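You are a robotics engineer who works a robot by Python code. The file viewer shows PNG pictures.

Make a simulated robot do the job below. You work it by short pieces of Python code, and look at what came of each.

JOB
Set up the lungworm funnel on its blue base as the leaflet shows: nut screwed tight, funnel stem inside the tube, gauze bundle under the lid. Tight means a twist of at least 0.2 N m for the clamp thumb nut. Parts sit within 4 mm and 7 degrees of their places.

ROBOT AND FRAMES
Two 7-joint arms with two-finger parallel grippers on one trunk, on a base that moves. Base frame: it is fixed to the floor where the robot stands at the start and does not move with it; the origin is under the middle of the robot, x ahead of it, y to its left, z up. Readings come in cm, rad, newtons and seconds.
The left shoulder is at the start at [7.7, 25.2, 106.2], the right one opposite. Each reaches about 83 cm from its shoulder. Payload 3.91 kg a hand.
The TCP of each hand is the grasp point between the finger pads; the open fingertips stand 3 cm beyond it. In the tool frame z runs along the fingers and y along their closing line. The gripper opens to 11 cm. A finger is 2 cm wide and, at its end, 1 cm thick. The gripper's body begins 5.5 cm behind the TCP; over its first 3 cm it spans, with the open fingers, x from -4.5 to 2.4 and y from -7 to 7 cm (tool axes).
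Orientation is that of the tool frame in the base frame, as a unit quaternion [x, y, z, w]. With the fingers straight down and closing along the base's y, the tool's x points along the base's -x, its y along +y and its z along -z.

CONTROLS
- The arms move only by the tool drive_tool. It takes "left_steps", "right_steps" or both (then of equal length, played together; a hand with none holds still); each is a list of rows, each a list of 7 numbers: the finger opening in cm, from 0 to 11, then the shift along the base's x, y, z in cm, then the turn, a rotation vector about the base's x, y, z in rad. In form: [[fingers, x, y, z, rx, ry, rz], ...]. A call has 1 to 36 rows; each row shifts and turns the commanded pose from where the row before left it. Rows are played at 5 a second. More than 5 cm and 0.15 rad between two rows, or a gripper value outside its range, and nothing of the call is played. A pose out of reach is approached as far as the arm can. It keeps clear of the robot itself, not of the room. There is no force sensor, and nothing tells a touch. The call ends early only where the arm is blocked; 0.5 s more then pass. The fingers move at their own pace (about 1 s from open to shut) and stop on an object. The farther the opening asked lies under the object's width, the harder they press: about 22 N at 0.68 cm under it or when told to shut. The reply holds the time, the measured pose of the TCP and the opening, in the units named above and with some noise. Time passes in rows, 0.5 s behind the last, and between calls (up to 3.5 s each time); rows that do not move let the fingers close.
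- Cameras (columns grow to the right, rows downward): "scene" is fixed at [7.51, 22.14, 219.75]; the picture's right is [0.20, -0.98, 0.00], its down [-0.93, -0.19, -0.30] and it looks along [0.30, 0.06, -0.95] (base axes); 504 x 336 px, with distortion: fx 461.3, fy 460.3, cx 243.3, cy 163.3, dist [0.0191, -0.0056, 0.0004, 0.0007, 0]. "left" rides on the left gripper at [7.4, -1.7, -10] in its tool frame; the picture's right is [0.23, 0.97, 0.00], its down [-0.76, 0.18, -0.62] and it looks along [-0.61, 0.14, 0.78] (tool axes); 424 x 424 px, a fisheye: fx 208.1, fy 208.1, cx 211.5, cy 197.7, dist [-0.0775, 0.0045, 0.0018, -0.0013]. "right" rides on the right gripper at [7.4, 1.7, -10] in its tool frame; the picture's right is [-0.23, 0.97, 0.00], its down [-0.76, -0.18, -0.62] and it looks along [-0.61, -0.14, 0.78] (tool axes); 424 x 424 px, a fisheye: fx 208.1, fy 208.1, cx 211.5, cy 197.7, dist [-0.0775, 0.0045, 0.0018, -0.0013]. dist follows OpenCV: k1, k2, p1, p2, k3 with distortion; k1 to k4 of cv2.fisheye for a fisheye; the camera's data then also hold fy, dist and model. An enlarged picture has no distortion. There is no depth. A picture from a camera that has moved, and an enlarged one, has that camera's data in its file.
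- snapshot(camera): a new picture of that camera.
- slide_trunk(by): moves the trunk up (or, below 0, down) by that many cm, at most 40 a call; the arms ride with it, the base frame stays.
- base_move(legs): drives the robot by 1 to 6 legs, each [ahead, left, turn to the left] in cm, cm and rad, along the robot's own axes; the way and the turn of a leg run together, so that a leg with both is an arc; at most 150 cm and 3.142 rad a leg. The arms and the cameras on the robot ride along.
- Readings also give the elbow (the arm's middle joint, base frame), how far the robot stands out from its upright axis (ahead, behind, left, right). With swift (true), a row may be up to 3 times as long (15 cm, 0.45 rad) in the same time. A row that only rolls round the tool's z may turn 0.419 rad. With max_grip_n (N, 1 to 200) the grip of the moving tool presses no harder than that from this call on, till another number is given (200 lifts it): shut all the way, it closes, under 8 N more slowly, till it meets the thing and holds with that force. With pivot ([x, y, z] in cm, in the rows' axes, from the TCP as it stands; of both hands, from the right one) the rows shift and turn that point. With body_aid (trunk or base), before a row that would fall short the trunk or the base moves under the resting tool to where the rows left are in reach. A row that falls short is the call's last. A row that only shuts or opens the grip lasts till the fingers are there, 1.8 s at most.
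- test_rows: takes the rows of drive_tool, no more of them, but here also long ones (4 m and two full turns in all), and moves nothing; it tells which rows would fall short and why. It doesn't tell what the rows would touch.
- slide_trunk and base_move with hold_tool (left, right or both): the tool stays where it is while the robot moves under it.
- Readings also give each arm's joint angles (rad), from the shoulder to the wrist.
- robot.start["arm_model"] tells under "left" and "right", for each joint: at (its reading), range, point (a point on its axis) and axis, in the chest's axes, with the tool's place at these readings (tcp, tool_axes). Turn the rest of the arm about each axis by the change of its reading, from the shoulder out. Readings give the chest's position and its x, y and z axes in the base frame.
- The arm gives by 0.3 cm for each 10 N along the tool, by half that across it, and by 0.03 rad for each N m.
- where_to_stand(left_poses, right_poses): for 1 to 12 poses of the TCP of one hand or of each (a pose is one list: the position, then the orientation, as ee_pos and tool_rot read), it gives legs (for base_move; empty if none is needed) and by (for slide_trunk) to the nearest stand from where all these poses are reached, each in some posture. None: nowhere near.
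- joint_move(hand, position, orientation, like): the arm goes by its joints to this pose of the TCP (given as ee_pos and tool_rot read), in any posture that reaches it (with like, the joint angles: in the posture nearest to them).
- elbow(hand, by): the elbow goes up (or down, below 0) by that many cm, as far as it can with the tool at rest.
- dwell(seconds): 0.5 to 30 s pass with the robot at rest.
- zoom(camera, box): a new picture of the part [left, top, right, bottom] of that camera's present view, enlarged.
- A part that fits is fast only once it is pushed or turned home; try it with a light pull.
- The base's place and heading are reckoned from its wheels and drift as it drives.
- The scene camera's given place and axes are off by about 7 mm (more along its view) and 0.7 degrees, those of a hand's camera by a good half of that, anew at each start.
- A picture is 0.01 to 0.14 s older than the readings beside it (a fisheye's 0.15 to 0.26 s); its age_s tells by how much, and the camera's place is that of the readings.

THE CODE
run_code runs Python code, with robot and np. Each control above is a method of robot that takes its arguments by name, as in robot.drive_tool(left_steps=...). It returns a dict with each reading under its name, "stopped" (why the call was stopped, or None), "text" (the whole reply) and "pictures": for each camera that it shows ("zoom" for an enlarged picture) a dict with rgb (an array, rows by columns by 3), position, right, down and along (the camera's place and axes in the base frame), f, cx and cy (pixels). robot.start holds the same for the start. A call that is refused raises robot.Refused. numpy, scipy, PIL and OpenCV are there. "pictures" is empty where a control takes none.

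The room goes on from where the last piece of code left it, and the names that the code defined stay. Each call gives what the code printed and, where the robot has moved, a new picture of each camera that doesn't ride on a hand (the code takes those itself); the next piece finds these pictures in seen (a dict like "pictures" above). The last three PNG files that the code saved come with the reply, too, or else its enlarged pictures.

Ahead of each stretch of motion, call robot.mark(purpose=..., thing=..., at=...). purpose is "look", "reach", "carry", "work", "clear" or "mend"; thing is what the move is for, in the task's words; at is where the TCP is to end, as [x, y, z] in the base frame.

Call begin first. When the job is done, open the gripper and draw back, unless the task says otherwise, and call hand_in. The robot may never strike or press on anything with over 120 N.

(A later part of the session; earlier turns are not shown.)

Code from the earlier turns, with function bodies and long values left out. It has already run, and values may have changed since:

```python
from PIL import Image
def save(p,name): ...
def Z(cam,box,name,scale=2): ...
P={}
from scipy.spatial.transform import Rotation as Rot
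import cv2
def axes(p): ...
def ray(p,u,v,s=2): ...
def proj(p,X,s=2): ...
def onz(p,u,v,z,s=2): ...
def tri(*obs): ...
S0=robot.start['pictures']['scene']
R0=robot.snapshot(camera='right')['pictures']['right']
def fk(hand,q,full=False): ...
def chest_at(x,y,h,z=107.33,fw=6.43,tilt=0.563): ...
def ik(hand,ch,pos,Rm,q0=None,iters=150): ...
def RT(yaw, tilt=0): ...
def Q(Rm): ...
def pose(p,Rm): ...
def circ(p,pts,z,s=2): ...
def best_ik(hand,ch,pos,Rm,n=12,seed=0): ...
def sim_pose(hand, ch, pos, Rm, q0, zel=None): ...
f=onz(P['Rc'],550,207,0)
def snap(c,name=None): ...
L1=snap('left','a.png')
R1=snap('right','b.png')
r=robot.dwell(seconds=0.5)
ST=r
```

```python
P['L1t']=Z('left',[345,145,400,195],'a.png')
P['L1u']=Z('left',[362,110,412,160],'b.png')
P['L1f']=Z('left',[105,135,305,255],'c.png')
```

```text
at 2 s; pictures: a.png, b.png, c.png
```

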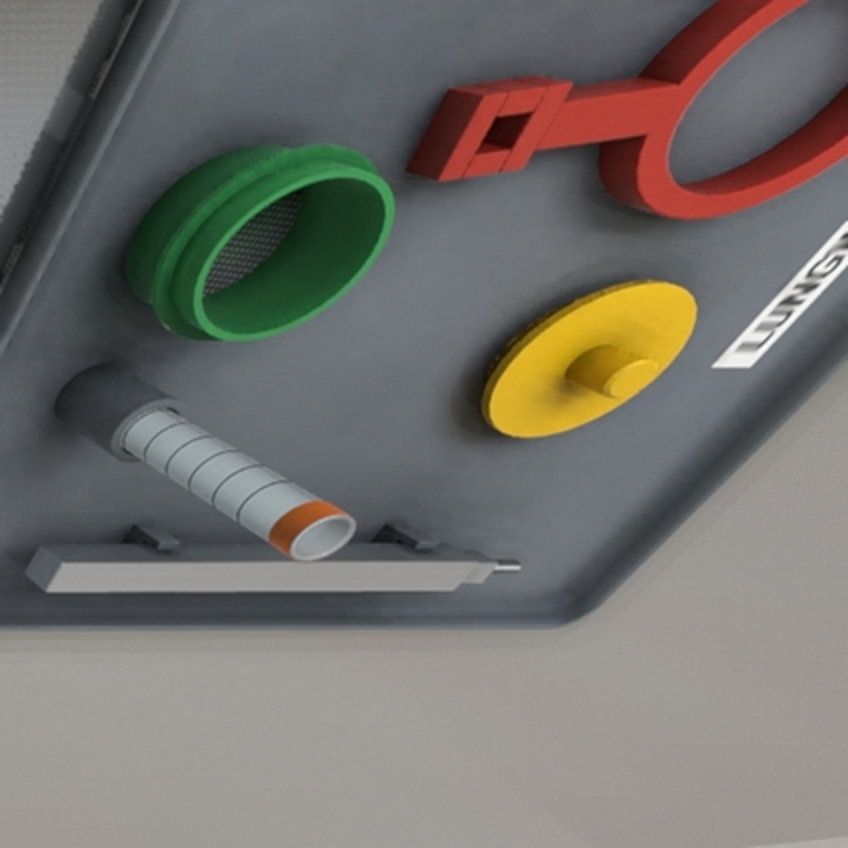

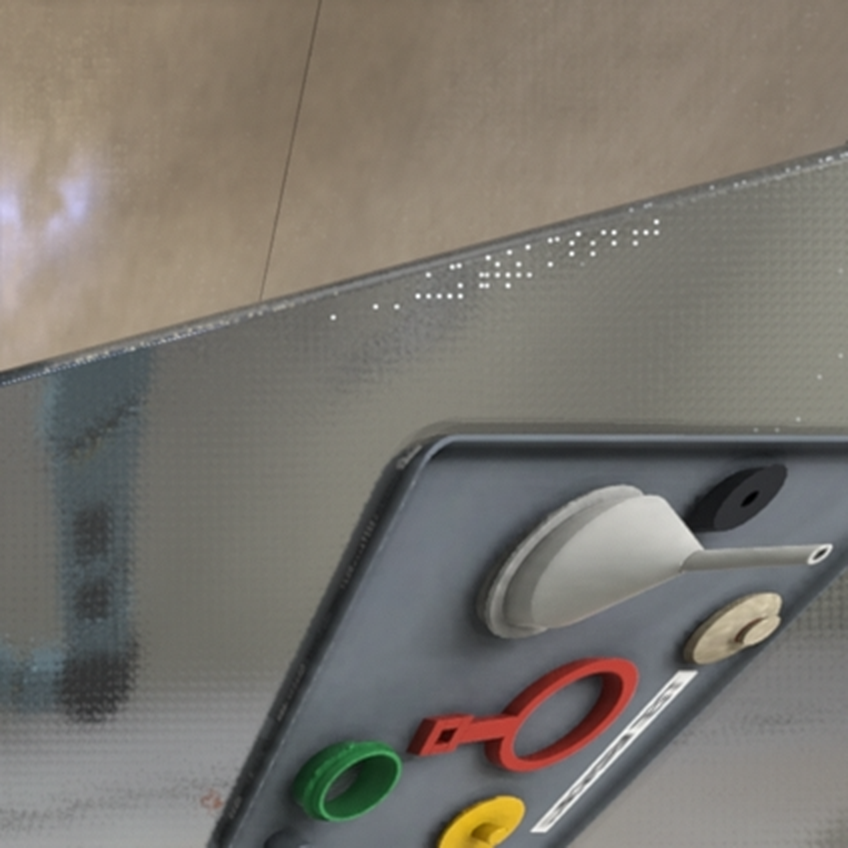

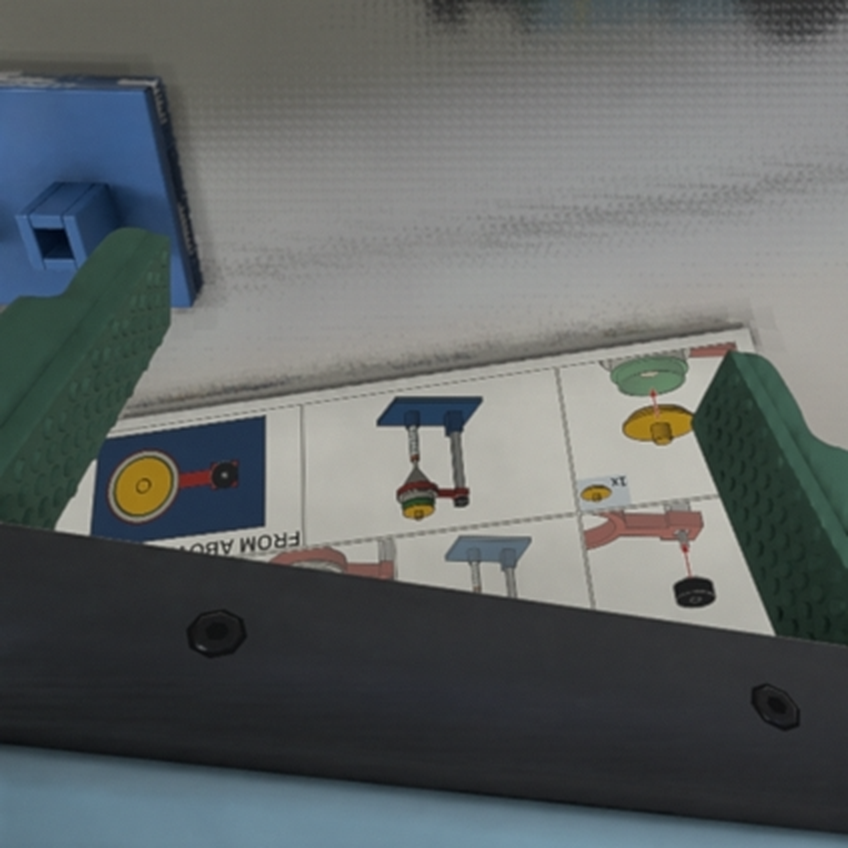

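```python
MT={'left':np.array([7.39,-1.74,-10.04]),'right':np.array([7.39,1.74,-10.04])}
def _mount(s):
    al=np.array([-0.607,-s*0.1414,0.782]); al/=np.linalg.norm(al); ri=np.array([-s*0.2269,0.9739,0]); ri-=al*(ri@al); ri/=np.linalg.norm(ri)
    return np.array([ri,np.cross(al,ri),al]).T
MR={'left':_mount(-1),'right':_mount(1)}
def camR(p): return Rot.from_matrix(axes(p).T).as_matrix()
def tool_of(p,hand):
    Rt=camR(p)@MR[hand].T; return np.array(p['position'])-Rt@MT[hand],Rt
class BA:
    def __init__(s): s.par={}; s.obs=[]; s.pic={}; s.cov=None
    def add(s,n,v,sig):
        v=np.atleast_1d(np.array(v,float)); s.par[n]=[v.copy(),v.copy(),np.ones(len(v))*np.array(sig,float)]
    def __getitem__(s,n):
        v=s.par[n][0]; return v if len(v)>1 else v[0]
    def reg(s,k,cam,stop=None):
        s.pic[k]=(cam,stop,camR(P[k]),np.array(P[k]['position'],float))
        if stop and stop not in s.par: s.add(stop,np.zeros(6),[.025]*3+[.0007]*3)
    def tool(s,k):
        cam,stop,R,t=s.pic[k]; Rt=R@MR[cam].T; T=t-Rt@MT[cam]
        if stop:
            d=s[stop]; T=T+d[:3]; Rt=cv2.Rodrigues(d[3:])[0]@Rt
            if stop.startswith('pre'):
                d=s['odo']; Rz=cv2.Rodrigues(np.array([0,0,d[2]]))[0]; T=Rz@T+[d[0],d[1],0]; Rt=Rz@Rt
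        return T,Rt
    def cam(s,k):
        cam,stop,R,t=s.pic[k]; d=s[cam]
        if cam!='scene':
            T,Rt=s.tool(k); R=Rt@MR[cam]; t=T+Rt@MT[cam]
        return t+R@d[:3],R@cv2.Rodrigues(d[3:])[0]
    def view(s,k):
        t,R=s.cam(k); p=dict(P[k]); p['position']=t; p['right'],p['down'],p['along']=R.T; return p
    def pt(s,k,fn,uv,sig=1.5,tag=''):
        if isinstance(fn,str): n=fn; tag=n; fn=lambda:s[n]
        s.obs.append((k,'p',fn,np.array(uv,float),sig,tag))
    def ci(s,k,fn,uv,sig=1.5,tag=''): s.obs.append((k,'c',fn,np.array(uv,float),sig,tag))   # fn -> centre, normal, radius
    def li(s,k,fn,uv,sig=1.5,tag=''): s.obs.append((k,'l',fn,np.array(uv,float),sig,tag))   # fn -> A, B, (radius signed)
    def res1(s,o,cams):
        k,kind,fn,uv,sig,tag=o; t,R=cams[k]; p=P[k]
        def pr(X):
            c=(np.atleast_2d(X)-t)@R; return (p['f']*c[:,:2]/c[:,2:]+[p['cx'],p['cy']]+0.5)*2-0.5
        if kind=='p': return (pr(fn())-uv).ravel()
        uv=uv.reshape(-1,2)
        if kind=='l':
            g=fn(); A,B=np.array(g[0]),np.array(g[1])
            if len(g)>2:
                ax=(B-A)/np.linalg.norm(B-A); w=t-A; w-=ax*(w@ax); D=np.linalg.norm(w); w/=D; n=np.cross(ax,w); r=g[2]
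                off=w*r*r/D+n*r*np.sqrt(1-r*r/D/D); A=A+off; B=B+off
            a,b=pr(np.array([A,B])); d=(b-a)/np.linalg.norm(b-a); return (uv-a)@np.array([-d[1],d[0]])
        c,n,r=fn(); c=np.array(c,float); n=np.array(n,float)
        d=np.c_[((uv+0.5)/2-0.5-[p['cx'],p['cy']])/p['f'],np.ones(len(uv))]@R.T
        X=t+d*(((c-t)@n)/(d@n))[:,None]; w=X-c; w/=np.linalg.norm(w,axis=1)[:,None]
        a=pr(c+w*r); tg=pr(c+w*r+np.cross(n,w)*1e-3)-a; tg/=np.linalg.norm(tg,axis=1)[:,None]
        e=uv-a; return e[:,0]*tg[:,1]-e[:,1]*tg[:,0]
    def solve(s,free=None,show=2.5,iters=6):
        names=list(s.par) if free is None else free
        idx={};i=0
        for n in names: idx[n]=slice(i,i+len(s.par[n][0])); i+=len(s.par[n][0])
        N=i
        class Rec(dict):
            def __getitem__(d,n): used.add(n); return dict.__getitem__(d,n)
        par=s.par; deps=[]
        for o in s.obs:
            used=set(); s.par=Rec(par); s.res1(o,{o[0]:s.cam(o[0])}); s.par=par; deps.append(used&set(names))
        act=[j for j in range(len(s.obs)) if deps[j]]
        for it in range(iters):
            cams={k:s.cam(k) for k in {s.obs[j][0] for j in act}}
            r0={j:s.res1(s.obs[j],cams)/s.obs[j][4] for j in act}; off={};m=0
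            for j in act: off[j]=slice(m,m+len(r0[j])); m+=len(r0[j])
            J=np.zeros((m,N)); r=np.concatenate([r0[j] for j in act])
            for n in names:
                js=[j for j in act if n in deps[j]]
                for a in range(len(par[n][0])):
                    par[n][0][a]+=1e-5; c2={k:s.cam(k) for k in {s.obs[j][0] for j in js}}
                    for j in js: J[off[j],idx[n].start+a]=(s.res1(s.obs[j],c2)/s.obs[j][4]-r0[j])/1e-5
                    par[n][0][a]-=1e-5
            w=1/np.maximum(1,np.abs(r)/2) if it>1 else np.ones(m)
            x=np.concatenate([par[n][0]-par[n][1] for n in names]); iv=1/np.concatenate([par[n][2] for n in names])**2
            H=J.T@(J*w[:,None])+np.diag(iv); dx=-np.linalg.solve(H,J.T@(w*r)+iv*x)
            for n in names: par[n][0]+=dx[idx[n]]
        s.cov=np.linalg.inv(H); s.idx=idx
        cams={k:s.cam(k) for k in s.pic}; rs=[]
        for j in act:
            o=s.obs[j]; e=s.res1(o,cams); rs+=list(e/o[4])
            if np.abs(e).max()/o[4]>show: print('  big',o[0],o[5],e.round(1))
        print('rms',np.sqrt(np.mean(np.square(rs))).round(2),len(rs))
    def show(s,*ns):
        for n in ns: print(n,np.array2string(s.par[n][0],precision=4),'+-',np.array2string(np.sqrt(np.diag(s.cov)[s.idx[n]]),precision=3) if n in s.idx else '')
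    def sd(s,fn):
        f0=np.atleast_1d(fn()).copy(); J=np.zeros((len(f0),len(s.cov)))
        for n,sl in s.idx.items():
            for a in range(sl.stop-sl.start):
                s.par[n][0][a]+=1e-5; J[:,sl.start+a]=(np.atleast_1d(fn())-f0)/1e-5; s.par[n][0][a]-=1e-5
        return f0,np.sqrt(np.diag(J@s.cov@J.T))
B=BA()
B.add('left',np.zeros(6),[.25]*3+[.005]*3); B.add('right',np.zeros(6),[.25]*3+[.005]*3); B.add('scene',np.zeros(6),[.8,.8,1.2]+[.01]*3)
B.add('odo',[0,0,0],[.6,.6,.01])
for k in ('St0','St1','St2','St3','Sb','Sb2'): B.reg(k,'scene')
for k in ('L1','L2'): B.reg(k,'left','preL')
B.reg('R1','right','preR')
for k in ('L1b','L1t','L1u','L1f'): B.reg(k,'left','sL1')
B.reg('R1b','right','sR1')
B.add('base',[68.6,4.05,81.3,np.radians(18.3)],[3,3,3,.1]); B.add('bdim',[5.5,4.0,-13.0,4.0,3.0,1.28,-8.0],[.1,.5,.5,.5,.5,.1,.1])
def bp(a,b,c,n='base'):
    x,y,z,h=B[n]; return np.array([x+a*np.cos(h)-b*np.sin(h),y+a*np.sin(h)+b*np.cos(h),z+c])
def plate(i,j,n='base'): return lambda:bp(i*B['bdim'][0],B['bdim'][1 if j>0 else 2],0,n)
def sq(i,j,top=1,n='base'): return lambda:bp(i*B['bdim'][5],j*B['bdim'][5],top*B['bdim'][3],n)
def rnd(n='base'): return lambda:bp(0,B['bdim'][6],B['bdim'][4],n)
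for (i,j),uv in {(1,1):(62,139),(1,-1):(818,54),(-1,-1):(916,511),(-1,1):(146,600)}.items(): B.pt('Sb2',plate(i,j),uv,tag=f'plate{i}{j}')
for (i,j),uv in {(1,1):(252,220),(1,-1):(370,208),(-1,-1):(389,320),(-1,1):(271,334)}.items(): B.pt('Sb2',sq(i,j),uv,tag=f'sq{i}{j}')
B.pt('Sb2',rnd(),(677,250),tag='rnd'); B.pt('Sb2',sq(-1,1,0),(236,403),2,tag='sqb');B.pt('Sb2',sq(-1,-1,0),(352,391),2,tag='sqb')
for (i,j),uv in {(1,1):(797,677),(1,-1):(312,667),(-1,-1):(144,336),(-1,1):(727,347)}.items(): B.pt('L1b',plate(i,j),uv,tag=f'plate{i}{j}')
for (i,j),uv in {(1,-1):(556,619),(-1,-1):(529,537),(-1,1):(617,539)}.items(): B.pt('L1b',sq(i,j),uv,tag=f'sq{i}{j}')
B.pt('L1b',rnd(),(335,557),tag='rnd'); B.pt('L1b',sq(-1,1,0),(667,488),2,tag='sqb');B.pt('L1b',sq(-1,-1,0),(588,487),2,tag='sqb')
for (i,j),uv in {(1,1):(703,546),(1,-1):(158,757),(-1,-1):(47,460),(-1,1):(666,177)}.items(): B.pt('R1b',plate(i,j),uv,tag=f'plate{i}{j}')
for (i,j),uv in {(1,1):(655,516),(1,-1):(558,554),(-1,-1):(542,467),(-1,1):(648,425)}.items(): B.pt('R1b',sq(i,j),uv,tag=f'sq{i}{j}')
B.pt('R1b',rnd(),(287,594),tag='rnd'); B.pt('R1b',sq(-1,1,0),(583,377),2,tag='sqb');B.pt('R1b',sq(-1,-1,0),(487,418),2,tag='sqb')
B.pt('R1',rnd(),(454,538),tag='rnd'); B.pt('R1',plate(1,-1),(286,674),2); B.pt('R1',plate(-1,-1),(120,380),2)
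free={'nut':([28.4,61.2,81.1],{'St3':(351,582),'L1':(478,362),'L1u':(751,496)}),
'gknob':([31.6,70,81.6],{'St3':(131,441),'L1':(576,514),'L1u':(762,629)}),
'lknob':([46.6,69.2,82.2],{'St2':(223,530),'L2':(571,448),'L1t':(631,378)}),
'tube':([53.5,54.6,90],{'St2':(844,254),'L2':(224,675),'L1t':(323,537)}),
'stem':([34,54.4,92],{'St3':(516,405),'L1':(469,572),'L1u':(820,554)}),
'pfn':([58.6,57,82.4],{'St2':(848,152),'L2':(50,628),'L1t':(62,563)}),
'pff':([59.9,57.5,82.4],{'St2':(843,100),'L2':(41,651),'L1t':(46,593)}),
'psn':([53.1,72,82.4],{'St2':(181,241),'L1t':(476,562)}),
'psf':([54.4,72.5,82.4],{'St2':(176,189),'L1t':(453,590)}),
'lab1':([45.4,75,80],{'St3':(126,80),'L2':(678,409),'L1t':(711,367)}),
'lab2':([45,76.3,80],{'St3':(88,84),'L2':(717,407),'L1t':(752,367)}),
'bossfr':([43.5,57,81.3],{'St3':(560,181),'L2':(331,311),'L1t':(440,181)}),
'bossnr':([41.3,56,81.3],{'St3':(575,244),'L2':(353,251),'L1t':(479,97)}),
'bossnl':([40.3,58,81.3],{'St3':(511,260),'L2':(436,233),'L1t':(573,83)})}
for n,(X,ob) in free.items():
    B.add(n,X,5)
    for k,uv in ob.items(): B.pt(k,n,uv,2)
B.add('fin',[1.0,5.55,3.0,0],[.15,.08,.05,.05])
def intool(k,fn):
    def g():
        T,Rt=B.tool(k); return T+Rt@np.array(fn())
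    return g
def tip(i,j,op=11): return lambda:[B['fin'][3]+i*B['fin'][0],j*(B['fin'][1]-5.5+op/2),B['fin'][2]]
for (i,j),uv in {(1,-1):(168,236),(-1,-1):(170,315),(1,1):(731,352),(-1,1):(693,425)}.items(): B.pt('L1f',intool('L1f',tip(i,j)),uv,2,tag='tip')
for (i,j),uv in {(1,-1):(764,570),(-1,-1):(765,706)}.items(): B.pt('L1b',intool('L1b',tip(i,j)),uv,3,tag='tip')
for (i,j),uv in {(1,1):(400,572),(-1,1):(399,743)}.items(): B.pt('R1b',intool('R1b',tip(i,j)),uv,3,tag='tip')
B.solve(); B.show('left','right','scene','odo','base','bdim','fin',*free)
P['R1f']=Z('right',[115,135,315,255],'c.png')
```

```text
big L1f tip [-0.4  8.6]
rms 0.65 166
left [ 0.0838 -0.1128 -0.1543  0.0073  0.0007  0.0024] +- [0.055 0.064 0.144 0.003 0.003 0.002]
right [-0.1416 -0.1634 -0.0092 -0.0024  0.0009  0.0044] +- [0.066 0.066 0.169 0.002 0.003 0.002]
scene [ 0.6931 -0.3536  1.0659 -0.0007 -0.0026  0.008 ] +- [0.462 0.417 0.496 0.003 0.003 0.002]
odo [-0.2091  0.0044 -0.0035] +- [0.107 0.115 0.002]
base [68.5117  3.8465 81.2611  0.3105] +- [0.132 0.068 0.239 0.002]
bdim [  5.4078   3.9598 -12.8899   4.1974   2.9648   1.2719  -7.9908] +- [0.024 0.023 0.057 0.043 0.042 0.009 0.036]
fin [ 0.9256  5.5143  2.997  -0.0117] +- [0.017 0.053 0.049 0.048]
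nut [28.7595 60.7087 81.7494] +- [0.188 0.267 0.308]
gknob [32.1124 69.5693 82.1723] +- [0.197 0.313 0.321]
lknob [46.9982 68.6299 82.4331] +- [0.182 0.301 0.313]
tube [53.6972 54.1429 90.115 ] +- [0.151 0.217 0.251]
stem [34.1746 54.238  91.2783] +- [0.156 0.222 0.246]
pfn [59.0283 56.6635 82.2657] +- [0.178 0.243 0.306]
pff [60.2602 57.0868 82.3416] +- [0.181 0.245 0.307]
psn [53.8482 71.6338 82.2074] +- [0.196 0.321 0.327]
psf [55.0681 72.0867 82.2578] +- [0.198 0.324 0.329]
lab1 [45.6414 74.318  80.157 ] +- [0.196 0.344 0.34 ]
lab2 [45.2023 75.5966 80.213 ] +- [0.199 0.351 0.342]
bossfr [44.5565 57.2842 81.4086] +- [0.162 0.249 0.303]
bossnr [42.481  56.2397 81.2582] +- [0.16  0.243 0.301]
bossnl [41.3505 58.2859 81.3931] +- [0.164 0.253 0.302]
at 2 s; pictures: c.png
```

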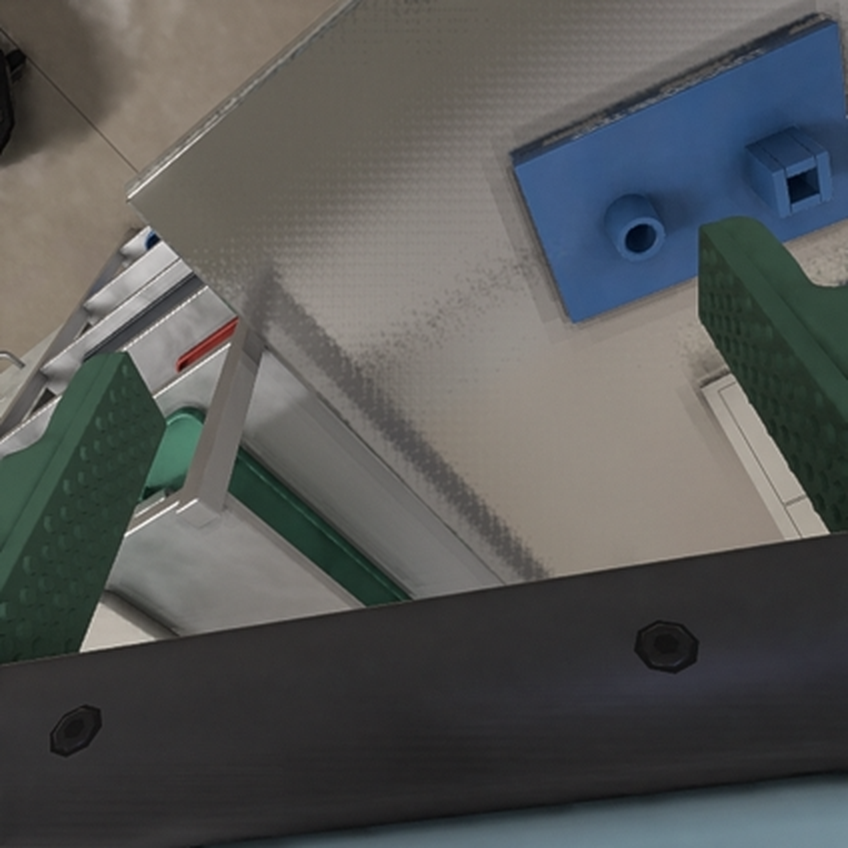

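```python
B.reg('R1f','right','sR1')
for (i,j),uv in {(1,-1):(126,353),(-1,-1):(166,421),(1,1):(699,227),(-1,1):(699,311)}.items(): B.pt('R1f',intool('R1f',tip(i,j)),uv,2,tag='tip')
B.solve(); B.show('left','right','fin','base')
o,d=ray(S0,207,38,1); ny=np.array([-.4937,.8696,0]); print('leaflet top left',o+d*(1.9-o@ny)/(d@ny))
from scipy.interpolate import PchipInterpolator
def RT(yaw,tilt=0,side=0):
    return (Rot.from_euler('z',yaw,degrees=True)*Rot.from_euler('y',-tilt,degrees=True)*Rot.from_euler('x',side,degrees=True)*Rot.from_quat([0,1,0,0])).as_matrix()
def unRT(Rm,near=0):
    a=(Rot.from_matrix(Rm)*Rot.from_quat([0,1,0,0]).inv()).as_euler('ZYX',degrees=True)
    return np.array([near+(a[0]-near+180)%360-180,-a[1],a[2]])
CMD={}; OP={'left':11.0,'right':11.0}
for h,k in (('left','L1b'),('right','R1b')):
    T,Rt=tool_of(P[k],h); CMD[h]=np.r_[T,unRT(Rt)]
print(CMD)
def plan(hand,wps,op=None,v=4.2,w=0.135,n=None,start=None,opwin=(0,0.6),ease=True):
    # wps: rows of [x,y,z,yaw,tilt,side]; a smooth path through them, eased at both ends
    W=np.array([CMD[hand] if start is None else start]+[list(a)+[0]*(6-len(a)) for a in wps],float)
    seg=[max(np.linalg.norm(W[i+1,:3]-W[i,:3])/v,np.radians(np.linalg.norm(W[i+1,3:]-W[i,3:]))/w,1e-3) for i in range(len(W)-1)]
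    t=np.r_[0,np.cumsum(seg)]; f=PchipInterpolator(t,W) if len(W)>2 else (lambda s:W[0]+np.outer(s/t[-1],W[1]-W[0]))
    s=np.linspace(0,t[-1],400); X=f(s); Rs=Rot.from_matrix([RT(*a[3:]) for a in X])
    c=np.r_[0,np.cumsum(np.maximum(np.maximum(np.linalg.norm(np.diff(X[:,:3],axis=0),axis=1)/v,(Rs[1:]*Rs[:-1].inv()).magnitude()/w),1e-9))]
    if n is None: n=max(1,int(np.ceil(c[-1]+(1.4 if ease and c[-1]>1.0 else 0)-1e-6)))
    sp=np.ones(n)
    if ease and n>=3: sp[0]=0.55; sp[-1]=0.4
    if ease and n>=6: sp[1]=0.9; sp[-2]=0.75
    X=f(np.interp(np.r_[0,np.cumsum(sp)]/sp.sum()*c[-1],c,s)); rows=[]
    o0=OP[hand]; o1=o0 if op is None else op
    for i in range(n):
        a=np.clip(((i+1)/n-opwin[0])/(opwin[1]-opwin[0]),0,1)
        rows.append([float(o0+(o1-o0)*a)]+[float(x) for x in np.r_[X[i+1,:3]-X[i,:3],Rot.from_matrix(RT(*X[i+1,3:])@RT(*X[i,3:]).T).as_rotvec()]])
    return rows,W[-1],o1
def report(r,hands):
    for h in hands:
        m=np.r_[r[h+'_ee_pos'],unRT(Rot.from_quat(r[h+'_tool_rot']).as_matrix(),CMD[h][3])]
        print(h,'cmd',CMD[h],'meas-cmd',m-CMD[h],'open',r[h+'_opening'],'\n  q',r[h+'_joint angles'],'elbow',r[h+'_elbow'])
    print('t',r['clock'],'stopped',r['stopped'],'chest',r['chest position'])
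    if r['stopped']: print(r['text'])
def run(pl,test=False,**kw):
    global ST
    a={h+'_steps':p[0] for h,p in pl.items()}
    if test: r=robot.test_rows(**a); print([len(p[0]) for p in pl.values()],r['text']); return r
    r=robot.drive_tool(**a,**kw); ST=r
    for h,p in pl.items(): CMD[h]=np.array(p[1],float); OP[h]=p[2]
    report(r,pl); return r
def go(hand,wps,op=None,test=False,kw={},**k): return run({hand:plan(hand,wps,op,**k)},test,**kw)
def grip(hand,op,**kw): return run({hand:([[op,0,0,0,0,0,0]],CMD[hand].copy(),op)},**kw)
foot=(B['pfn']+B['pff'])/2; sh=(B['psn']+B['psf'])/2; dpost=(sh-foot)/np.linalg.norm(sh-foot); yawp=np.degrees(np.arctan2(dpost[1],dpost[0]))
Rg=RT(yawp,-30); gp=foot+dpost*10.5-[0,0,0.7]; Tg=gp-Rg[:,2]*2.2; pre=Tg-Rg[:,2]*6; print(yawp,gp,Tg,pre)
wp=[[54,42,105,50,-6],[53.5,65,98,98,-25],list(pre)+[yawp,-30]]
go('left',wp,3.4,test=True)
go('left',wp+[list(Tg)+[yawp,-30]],3.4,test=True);
```

```text
big L1f tip [-0.5  7.6]
rms 0.66 174
left [ 0.0694 -0.1162 -0.1775  0.0065  0.0013  0.0029] +- [0.047 0.064 0.14  0.002 0.003 0.002]
right [-0.1087 -0.1741  0.075  -0.0017  0.0016  0.006 ] +- [0.052 0.061 0.138 0.002 0.003 0.002]
fin [ 0.9096  5.5276  2.9946 -0.0101] +- [0.015 0.051 0.049 0.048]
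base [68.5042  3.8748 81.3092  0.3099] +- [0.131 0.059 0.237 0.002]
leaflet top left [ 80.6   47.94 100.35]
{'left': array([ 56.59,  18.77, 107.43,   6.06,   0.04,  -0.02]), 'right': array([ 59.57, -15.21, 113.31,   5.92,   0.07,  -0.04])}
109.0812966678873 [56.2  66.72 81.72] [55.84 67.76 83.63] [54.86 70.59 88.82]
[17] every row is in reach
[18] every row is in reach
at 2 s; pictures: scene
```

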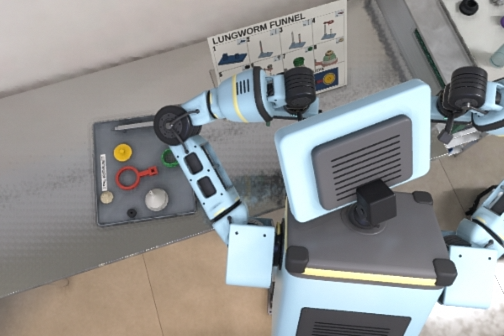

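```python
robot.mark(purpose='reach',thing='post',at=[float(a) for a in Tg])
go('left',wp,3.4)
def camchk(p,h):
    T,Rt=tool_of(p,h); print('cam-derived - cmd',np.r_[T,unRT(Rt,CMD[h][3])]-CMD[h])
L2=snap('left','a.png'); camchk(L2,'left')
```

```text
left cmd [ 54.86  70.59  88.82 109.08 -30.     0.  ] meas-cmd [-0.15  0.13 -0.05  0.02  0.06 -0.12] open 3.36 
  q [2.155, 1.337, -1.656, 0.702, 2.11, -1.733, 1.196] elbow [30.79, 56.75, 106.19]
t 6.3 stopped None chest [24.43, -1.09, 107.28]
cam-derived - cmd [-0.23  0.04 -0.1  -0.02 -0.06 -0.32]
at 6 s; pictures: scene, a.png
```

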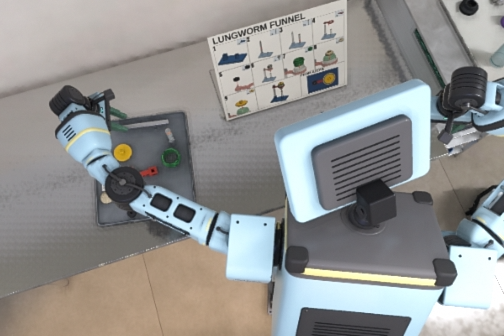

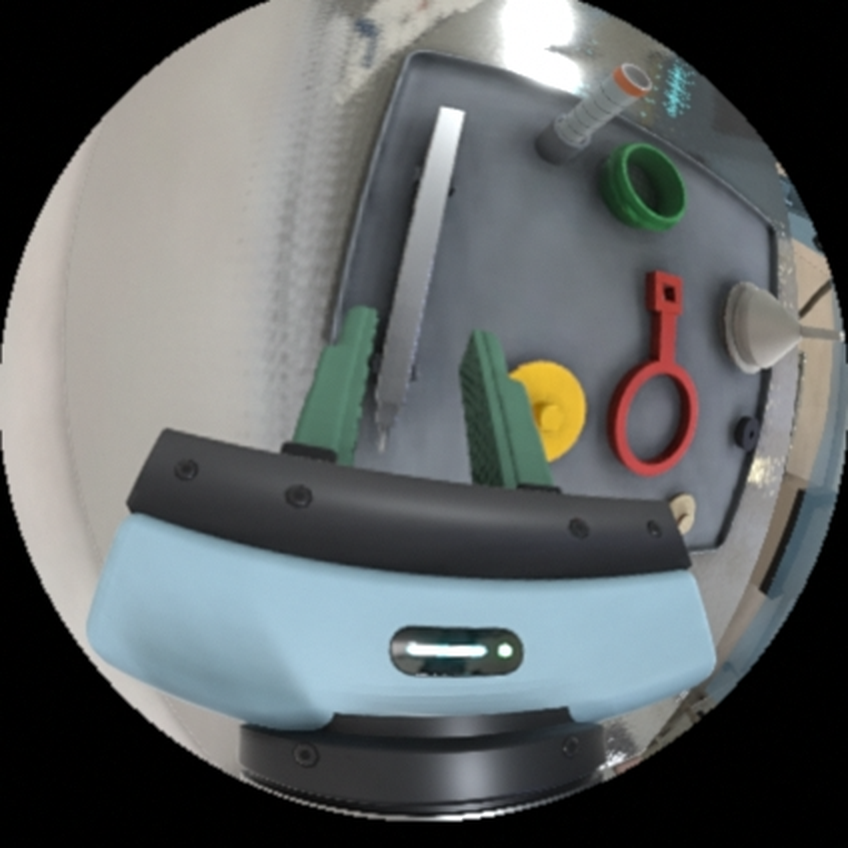

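```python
P['L2a']=Z('left',[170,130,260,235],'a.png')
P['L2b']=Z('left',[200,45,260,105],'b.png')
P['L2c']=Z('left',[295,125,355,200],'c.png')
for k in ('L2a','L2b','L2c'): B.reg(k,'left','sL2'); print(P[k]['position'],P[k]['f'])
print(L2['position'])
```

```text
[ 56.66  69.9  101.12] 793.8
[ 56.66  69.9  101.12] 827.1
[ 56.66  69.9  101.12] 828.1
[ 56.66  69.9  101.12]
at 6 s; pictures: a.png, b.png, c.png
```

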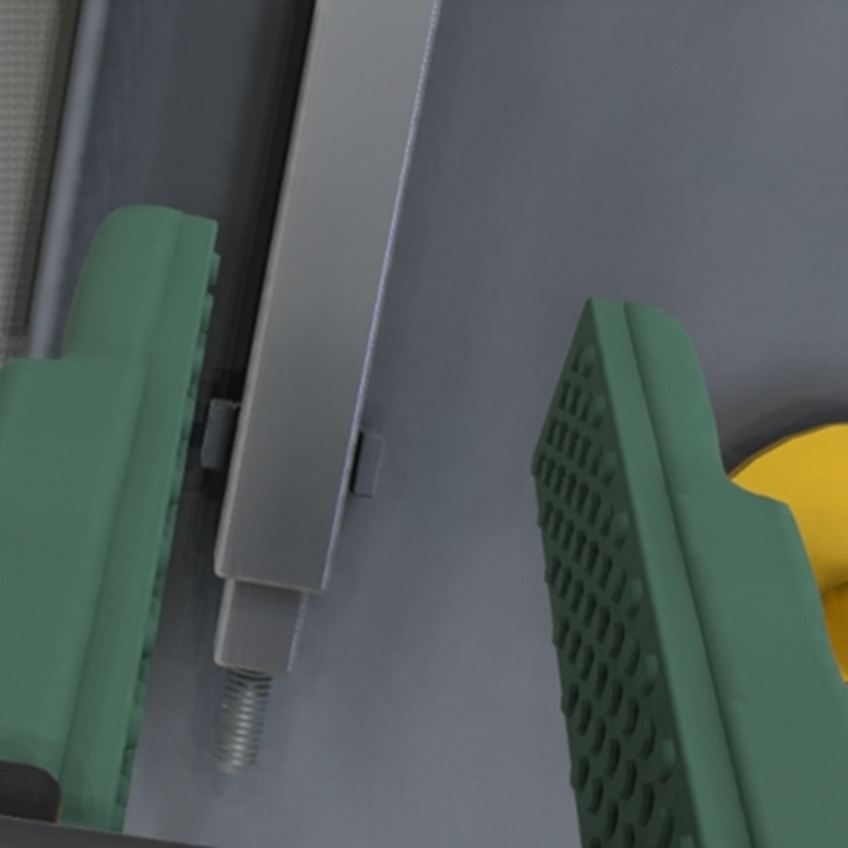

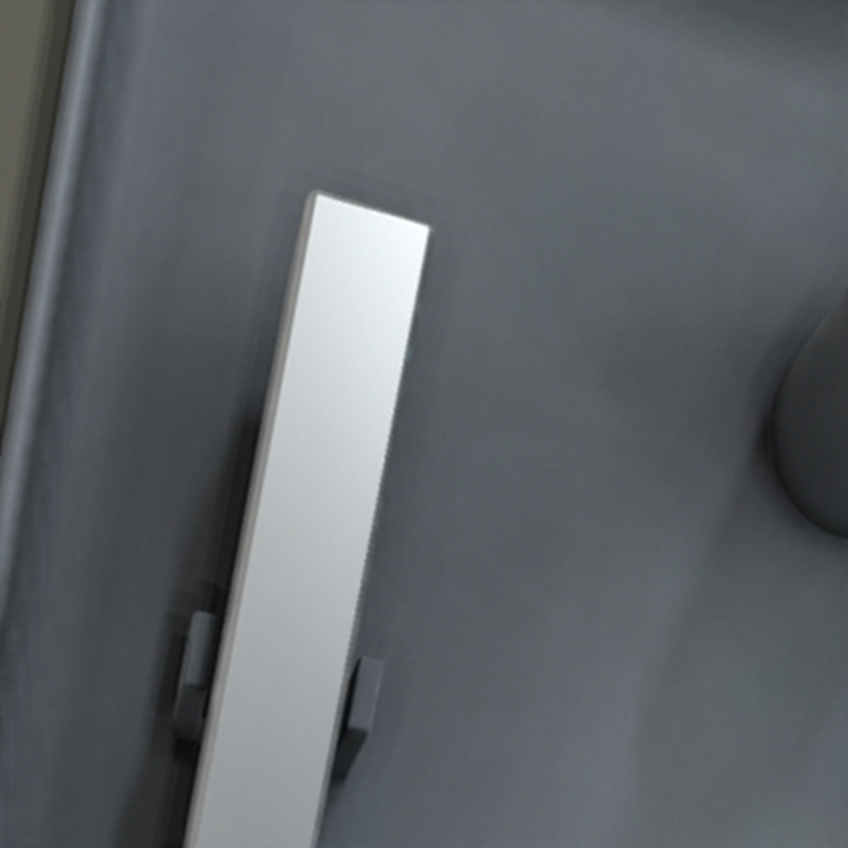

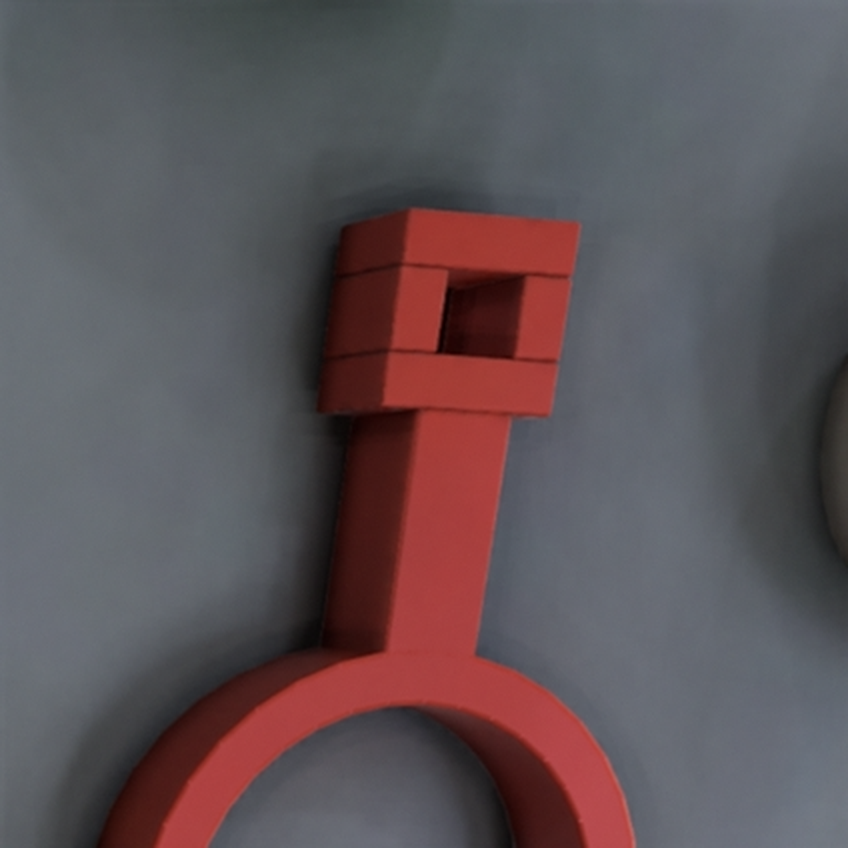

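```python
P['L2d']=Z('left',[265,25,345,110],'a.png')
P['L2e']=Z('left',[250,175,310,235],'b.png')
P['St4']=Z('scene',[98,100,190,172],'c.png'); B.reg('St4','scene')
for k in ('L2d','L2e'): B.reg(k,'left','sL2')
```

```text
at 6 s; pictures: a.png, b.png, c.png
```

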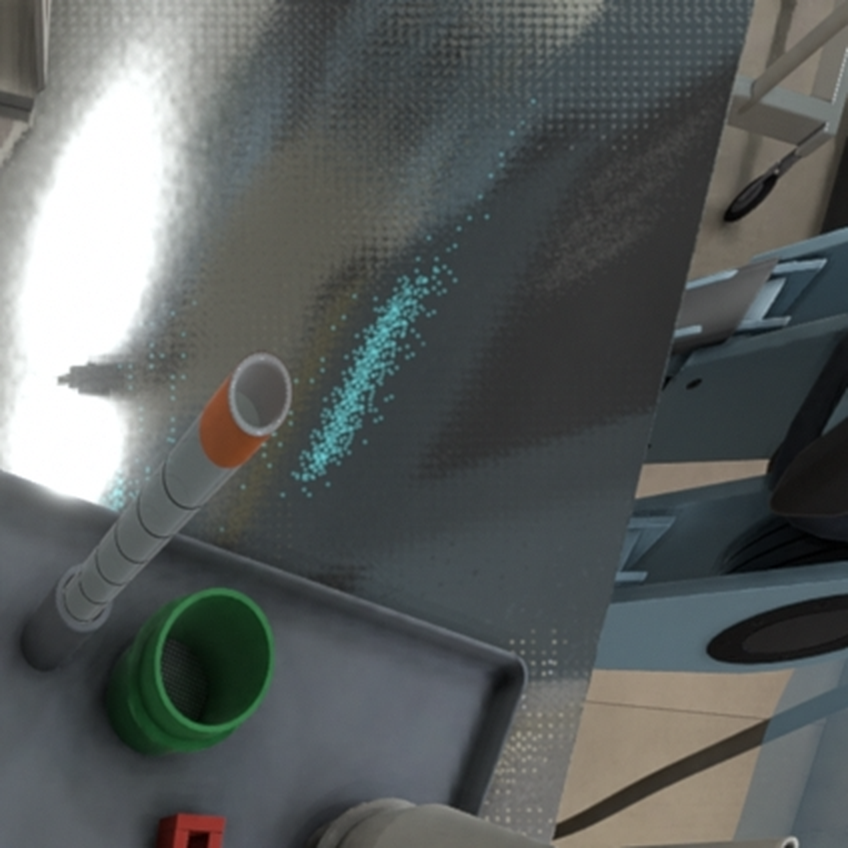

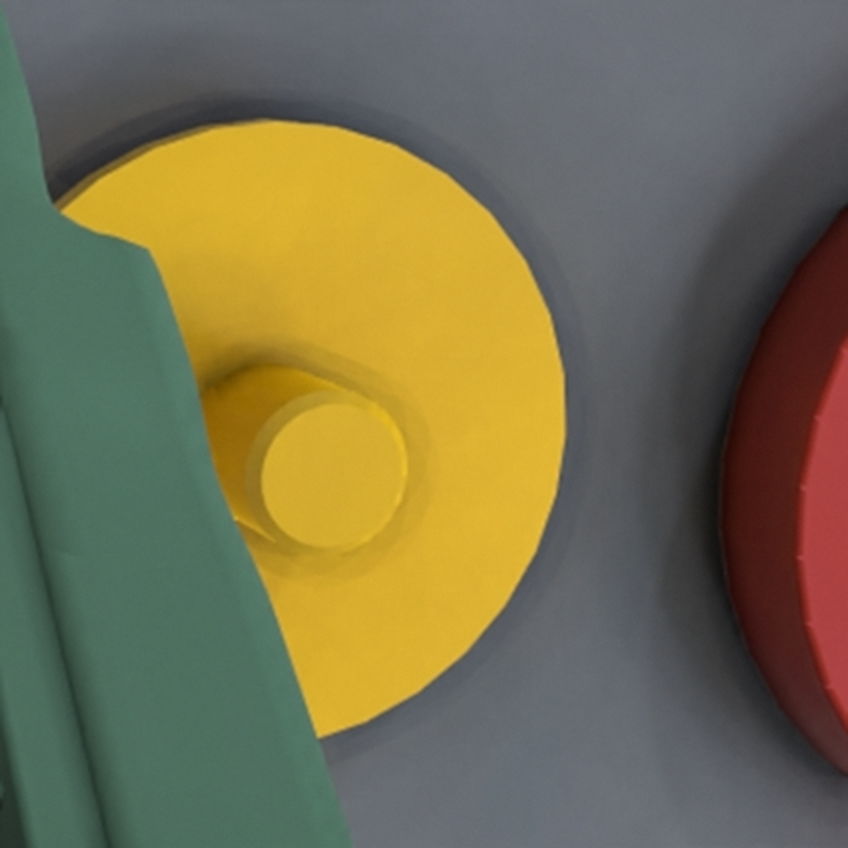

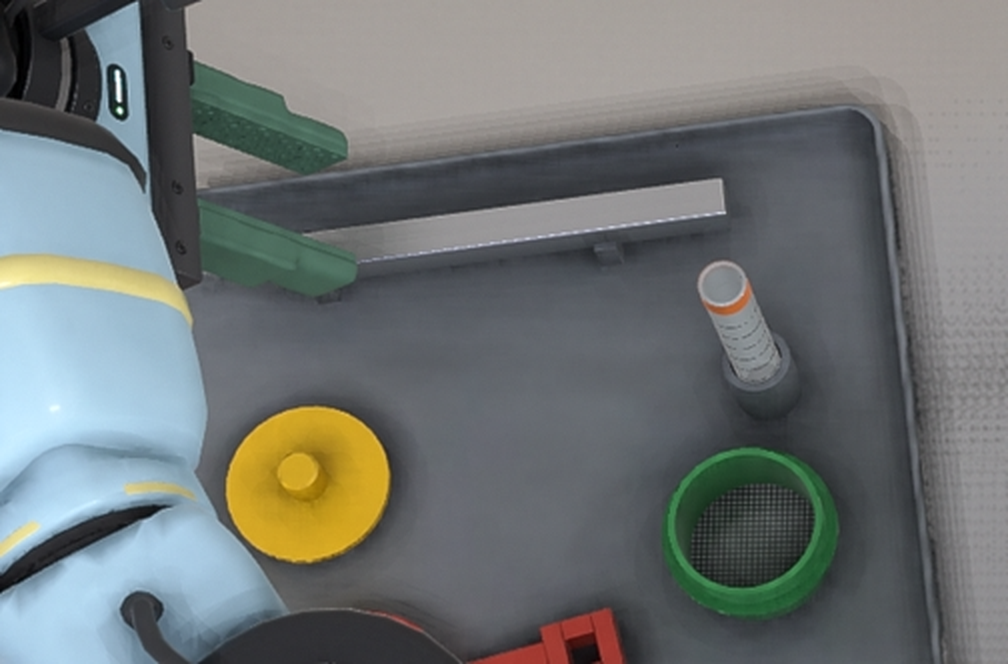

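```python
for n in ('preL','preR','sL1','sR1','sL2'): B.par[n][2][:]=[.05]*3+[.0015]*3
_reg=BA.reg
def reg(k,cam,stop=None):
    new=stop and stop not in B.par; _reg(B,k,cam,stop)
    if new: B.par[stop][2][:]=[.05]*3+[.0015]*3
B.obs=[o for o in B.obs if not(o[0]=='L1f' and o[5]=='tip' and abs(o[3][0]-693)<1)]
B.pt('L2a','psf',(220,574),2);B.pt('L2a','psn',(326,592),2);B.pt('L2b','pff',(315,191),2);B.pt('L2b','pfn',(432,227),2)
for n,uv in dict(bossfr=(411,208),bossnr=(580,223),bossnl=(550,416)).items(): B.pt('L2c',n,uv,2)
B.pt('L2d','tube',(260,394),1.5);B.pt('L2e','lknob',(333,475),2)
for (i,j),uv in {(1,-1):(217,221),(1,1):(590,298),(-1,1):(532,468)}.items(): B.pt('L2a',intool('L2a',tip(i,j,3.4)),uv,3,tag='tip')
for (i,j),uv in {(1,-1):(346,157),(-1,-1):(309,173)}.items(): B.pt('St4',intool('L2a',tip(i,j,3.4)),uv,2,tag='tipS')
B.solve(); B.show('left','right','scene','sL1','sL2','base','bdim','fin','pfn','pff','psn','psf','lab1','tube')
T,Rt=B.tool('L2a')
for n in ('pfn','pff','psn','psf'): print(n,Rt.T@(B[n]-T))
```

```text
big L1f tip [-0.9  7.9]
  big L2a tip [  2.4 -10.5]
rms 0.71 200
left [ 0.0727 -0.1311 -0.2758  0.0048  0.0018  0.0034] +- [0.033 0.058 0.084 0.002 0.002 0.002]
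right [-0.0824 -0.1859 -0.012  -0.0026 -0.0002  0.006 ] +- [0.051 0.058 0.08  0.002 0.003 0.002]
scene [ 0.9224 -0.3152  0.3712 -0.0005 -0.0053  0.0083] +- [0.378 0.397 0.189 0.003 0.002 0.001]
sL1 [-0.0026  0.0451 -0.0384  0.0001  0.0002  0.0002] +- [0.044 0.044 0.04  0.001 0.001 0.001]
sL2 [-0.0144 -0.0125  0.0326 -0.0005  0.0005 -0.0012] +- [0.048 0.049 0.045 0.001 0.001 0.001]
base [68.5816  3.8818 81.1776  0.3098] +- [0.102 0.061 0.166 0.002]
bdim [  5.4287   3.9781 -12.9209   4.2134   2.9748   1.2767  -8.0125] +- [0.017 0.019 0.04  0.036 0.041 0.008 0.029]
fin [ 0.9248  5.5598  3.0087 -0.0089] +- [0.012 0.021 0.048 0.044]
pfn [59.0791 56.9743 82.2351] +- [0.051 0.063 0.103]
pff [60.2882 57.4202 82.2789] +- [0.051 0.064 0.103]
psn [53.8298 72.0313 82.2034] +- [0.057 0.071 0.128]
psf [55.0683 72.4676 82.2632] +- [0.056 0.072 0.131]
lab1 [45.6094 74.7673 80.0923] +- [0.072 0.12  0.146]
tube [53.7131 54.4421 90.0886] +- [0.05  0.062 0.096]
pfn [ 9.16  0.29 12.84]
pff [ 9.16 -1.   12.79]
psn [-4.65  0.3   4.87]
psf [-4.63 -1.01  4.82]
at 6 s; pictures: none, as the robot has not moved
```

```python
B.obs=[(o[:4]+(o[4]*2.5,o[5]) if o[5]=='tip' else o) for o in B.obs]
def bias(k,hand):
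    T,Rt=B.tool(k); return np.r_[T,unRT(Rt,CMD[hand][3])]-CMD[hand]
foot=(B['pfn']+B['pff'])/2; sh=(B['psn']+B['psf'])/2; dpost=(sh-foot)/np.linalg.norm(sh-foot); yawp=np.degrees(np.arctan2(dpost[1],dpost[0]))
Rg=RT(yawp,-30); gp=foot+dpost*10.5-[0,0,0.65]; Tg=gp-Rg[:,2]*2.2
b=bias('L2a','left'); print(b,yawp,Tg,np.linalg.norm(sh-foot))
tgt=np.r_[Tg,yawp,-30,0]-b
mid=tgt.copy(); mid[:3]-=Rg[:,2]*2.8
go('left',[mid,tgt],v=2.2)
grip('left',0)
P['L3a']=Z('left',[170,130,260,235],'a.png'); P['L3b']=Z('left',[195,15,275,95],'b.png'); camchk(P['L3a'],'left')
```

```text
[-0.25  0.03 -0.07 -0.06 -0.08 -0.28] 109.17584674298183 [55.87 68.15 83.5 ] 15.93645408952406
left cmd [ 56.12  68.12  83.56 109.24 -29.92   0.28] meas-cmd [-0.1   0.05 -0.12 -0.04  0.03 -0.04] open 3.36 
  q [2.012, 1.353, -1.655, 0.836, 2.183, -1.573, 1.236] elbow [30.34, 56.59, 104.85]
t 7.7 stopped None chest [24.44, -1.09, 107.28]
left cmd [ 56.12  68.12  83.56 109.24 -29.92   0.28] meas-cmd [-0.11  0.04 -0.11 -0.04  0.03 -0.04] open 1.35 
  q [2.012, 1.353, -1.655, 0.836, 2.183, -1.573, 1.236] elbow [30.32, 57.07, 104.92]
t 8.2 stopped None chest [24.43, -1.09, 107.28]
cam-derived - cmd [-0.15 -0.04 -0.03  0.03 -0.03  0.05]
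at 8 s; pictures: scene, a.png, b.png
```

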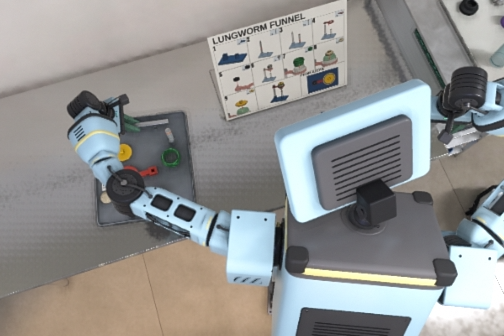

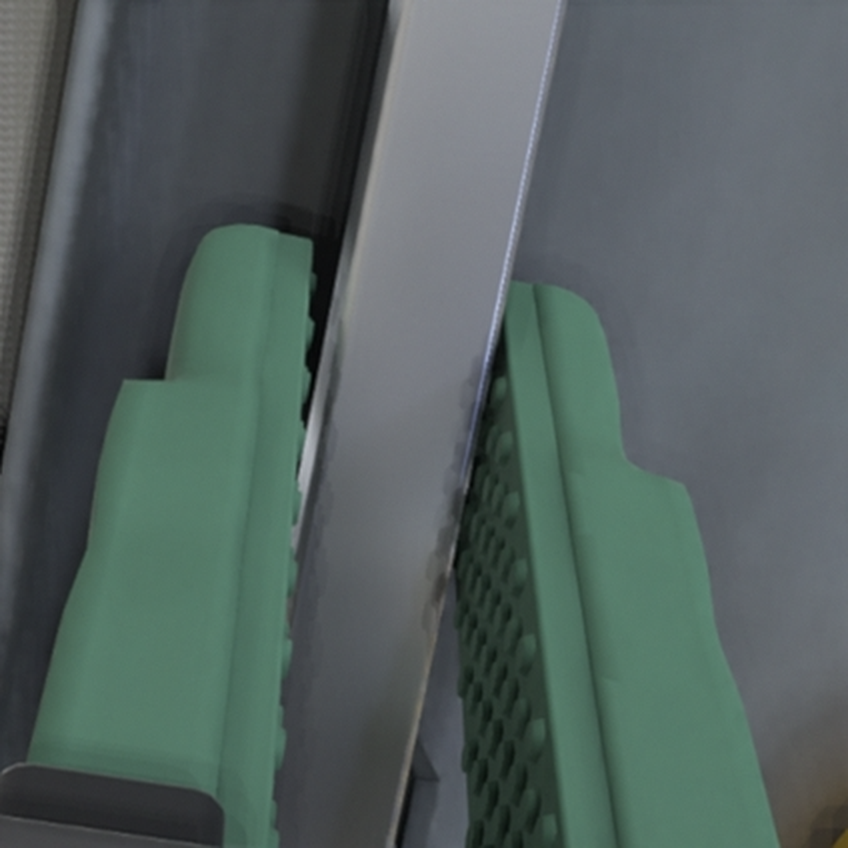

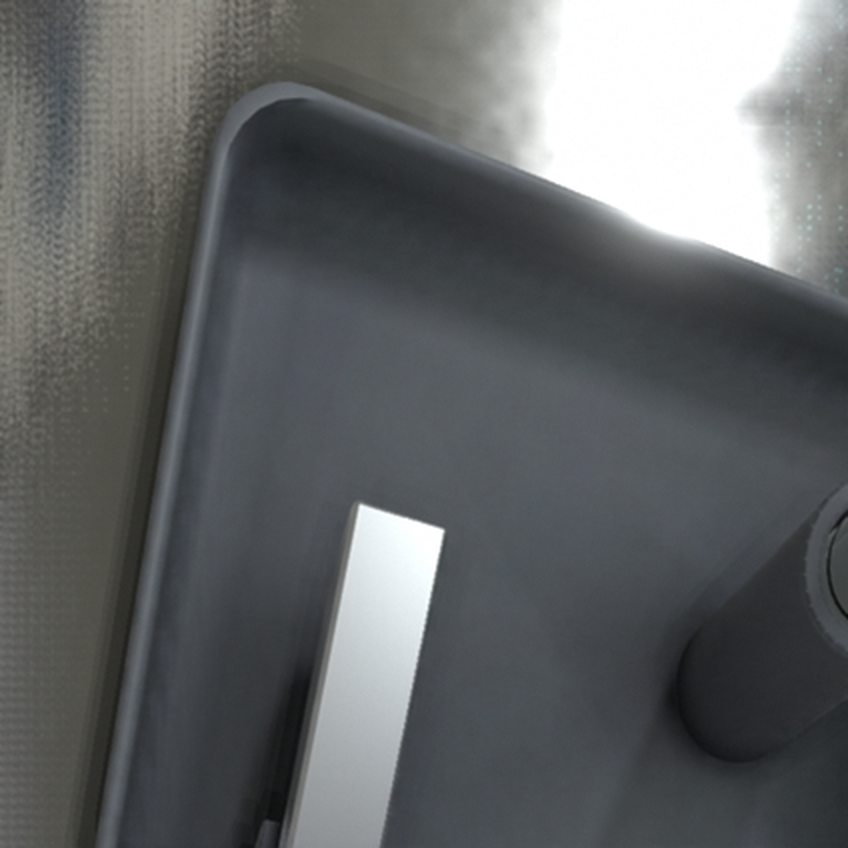

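```python
for k in ('L3a','L3b'): reg(k,'left','sL3')
T,Rt=B.tool('L3a'); Ft=Rt.T@(foot-[0,0,0.68]-T); At=Rt.T@dpost; print(Ft,At)
yb=np.degrees(B['base'][3]); Rp=RT(yb-90,60); top=bp(0,0,B['bdim'][3]); Tp=top+[0,0,1.3]-Rp@Ft; print(top,Tp,Rp@At)
wp=[[56.1,68.1,93,109.2,-30,0],[53.5,62,101,92,-21],[51,42,105,30,10],[59,17,104,-42,47],[Tp[0],Tp[1],Tp[2],yb-90,60]]
go('left',wp,test=True);
ch=(np.array(ST['chest position']),np.array(ST['chest axes']).T)
def simq(hand,rows,q=None,every=3):
    q=np.array(ST[hand+'_joint angles']) if q is None else q; T=CMD[hand][:3].copy(); Rm=RT(*CMD[hand][3:])
    ch=(np.array(ST['chest position']),Rot.from_matrix(np.array(ST['chest axes']).T).as_matrix())
    for i,r in enumerate(rows):
        T=T+r[1:4]; Rm=Rot.from_rotvec(r[4:]).as_matrix()@Rm; q,e=ik(hand,ch,T,Rm,q,40)
        if i%every==0 or i==len(rows)-1:
            pts=fk(hand,q,True)[2]; print(i,T.round(0),q,'el',(ch[0]+ch[1]@pts[3]).round(0),'wr',(ch[0]+ch[1]@pts[5]).round(0),round(e,2))
    return q
simq('left',plan('left',wp)[0]);
```

```text
[8.99 0.04 7.44] [-0.87  0.   -0.5 ]
[68.58  3.88 85.39] [67.95  5.72 98.19] [ 0. -0.  1.]
[31] every row is in reach
0 [56. 68. 86.] [ 2.07  1.36 -1.64  0.85  2.15 -1.62  1.27] el [ 30.  57. 105.] wr [ 53.  77. 102.] 0.0
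3 [55. 66. 97.] [ 2.34  1.4  -1.55  0.99  1.96 -1.88  1.42] el [ 28.  57. 108.] wr [ 53.  75. 114.] 0.0
6 [ 53.  59. 102.] [ 2.89  1.46 -1.99  1.42  1.91 -1.98  1.42] el [ 26.  57. 110.] wr [ 54.  65. 120.] 0.0
9 [ 52.  53. 104.] [ 2.94  1.48 -1.95  1.76  1.85 -1.98  1.36] el [ 25.  57. 110.] wr [ 53.  55. 122.] 1.15
12 [ 51.  46. 105.] [ 2.94  1.46 -1.85  2.04  1.84 -1.98  1.27] el [ 25.  57. 110.] wr [ 50.  46. 124.] 0.05
15 [ 51.  40. 105.] [ 2.94  1.42 -1.78  2.28  1.83 -1.85  1.17] el [ 26.  57. 111.] wr [ 47.  38. 123.] 0.0
18 [ 52.  33. 105.] [ 2.93  1.35 -1.75  2.43  1.78 -1.62  1.04] el [ 28.  57. 113.] wr [ 45.  33. 122.] 0.0
21 [ 55.  26. 105.] [ 2.81  1.26 -1.67  2.48  1.68 -1.34  0.89] el [ 31.  56. 114.] wr [ 45.  29. 121.] 0.56
24 [ 58.  19. 104.] [ 2.61  1.16 -1.61  2.48  1.53 -1.03  0.71] el [ 35.  55. 114.] wr [ 47.  27. 118.] 0.0
27 [ 63.  11. 102.] [ 2.42  0.98 -1.64  2.3   1.52 -0.68  0.34] el [ 41.  52. 112.] wr [ 55.  24. 113.] 0.0
30 [68.  6. 98.] [ 2.19  0.77 -1.6   2.01  1.85 -0.53 -0.27] el [ 47.  48. 108.] wr [ 63.  21. 108.] 0.0
at 8 s; pictures: scene
```

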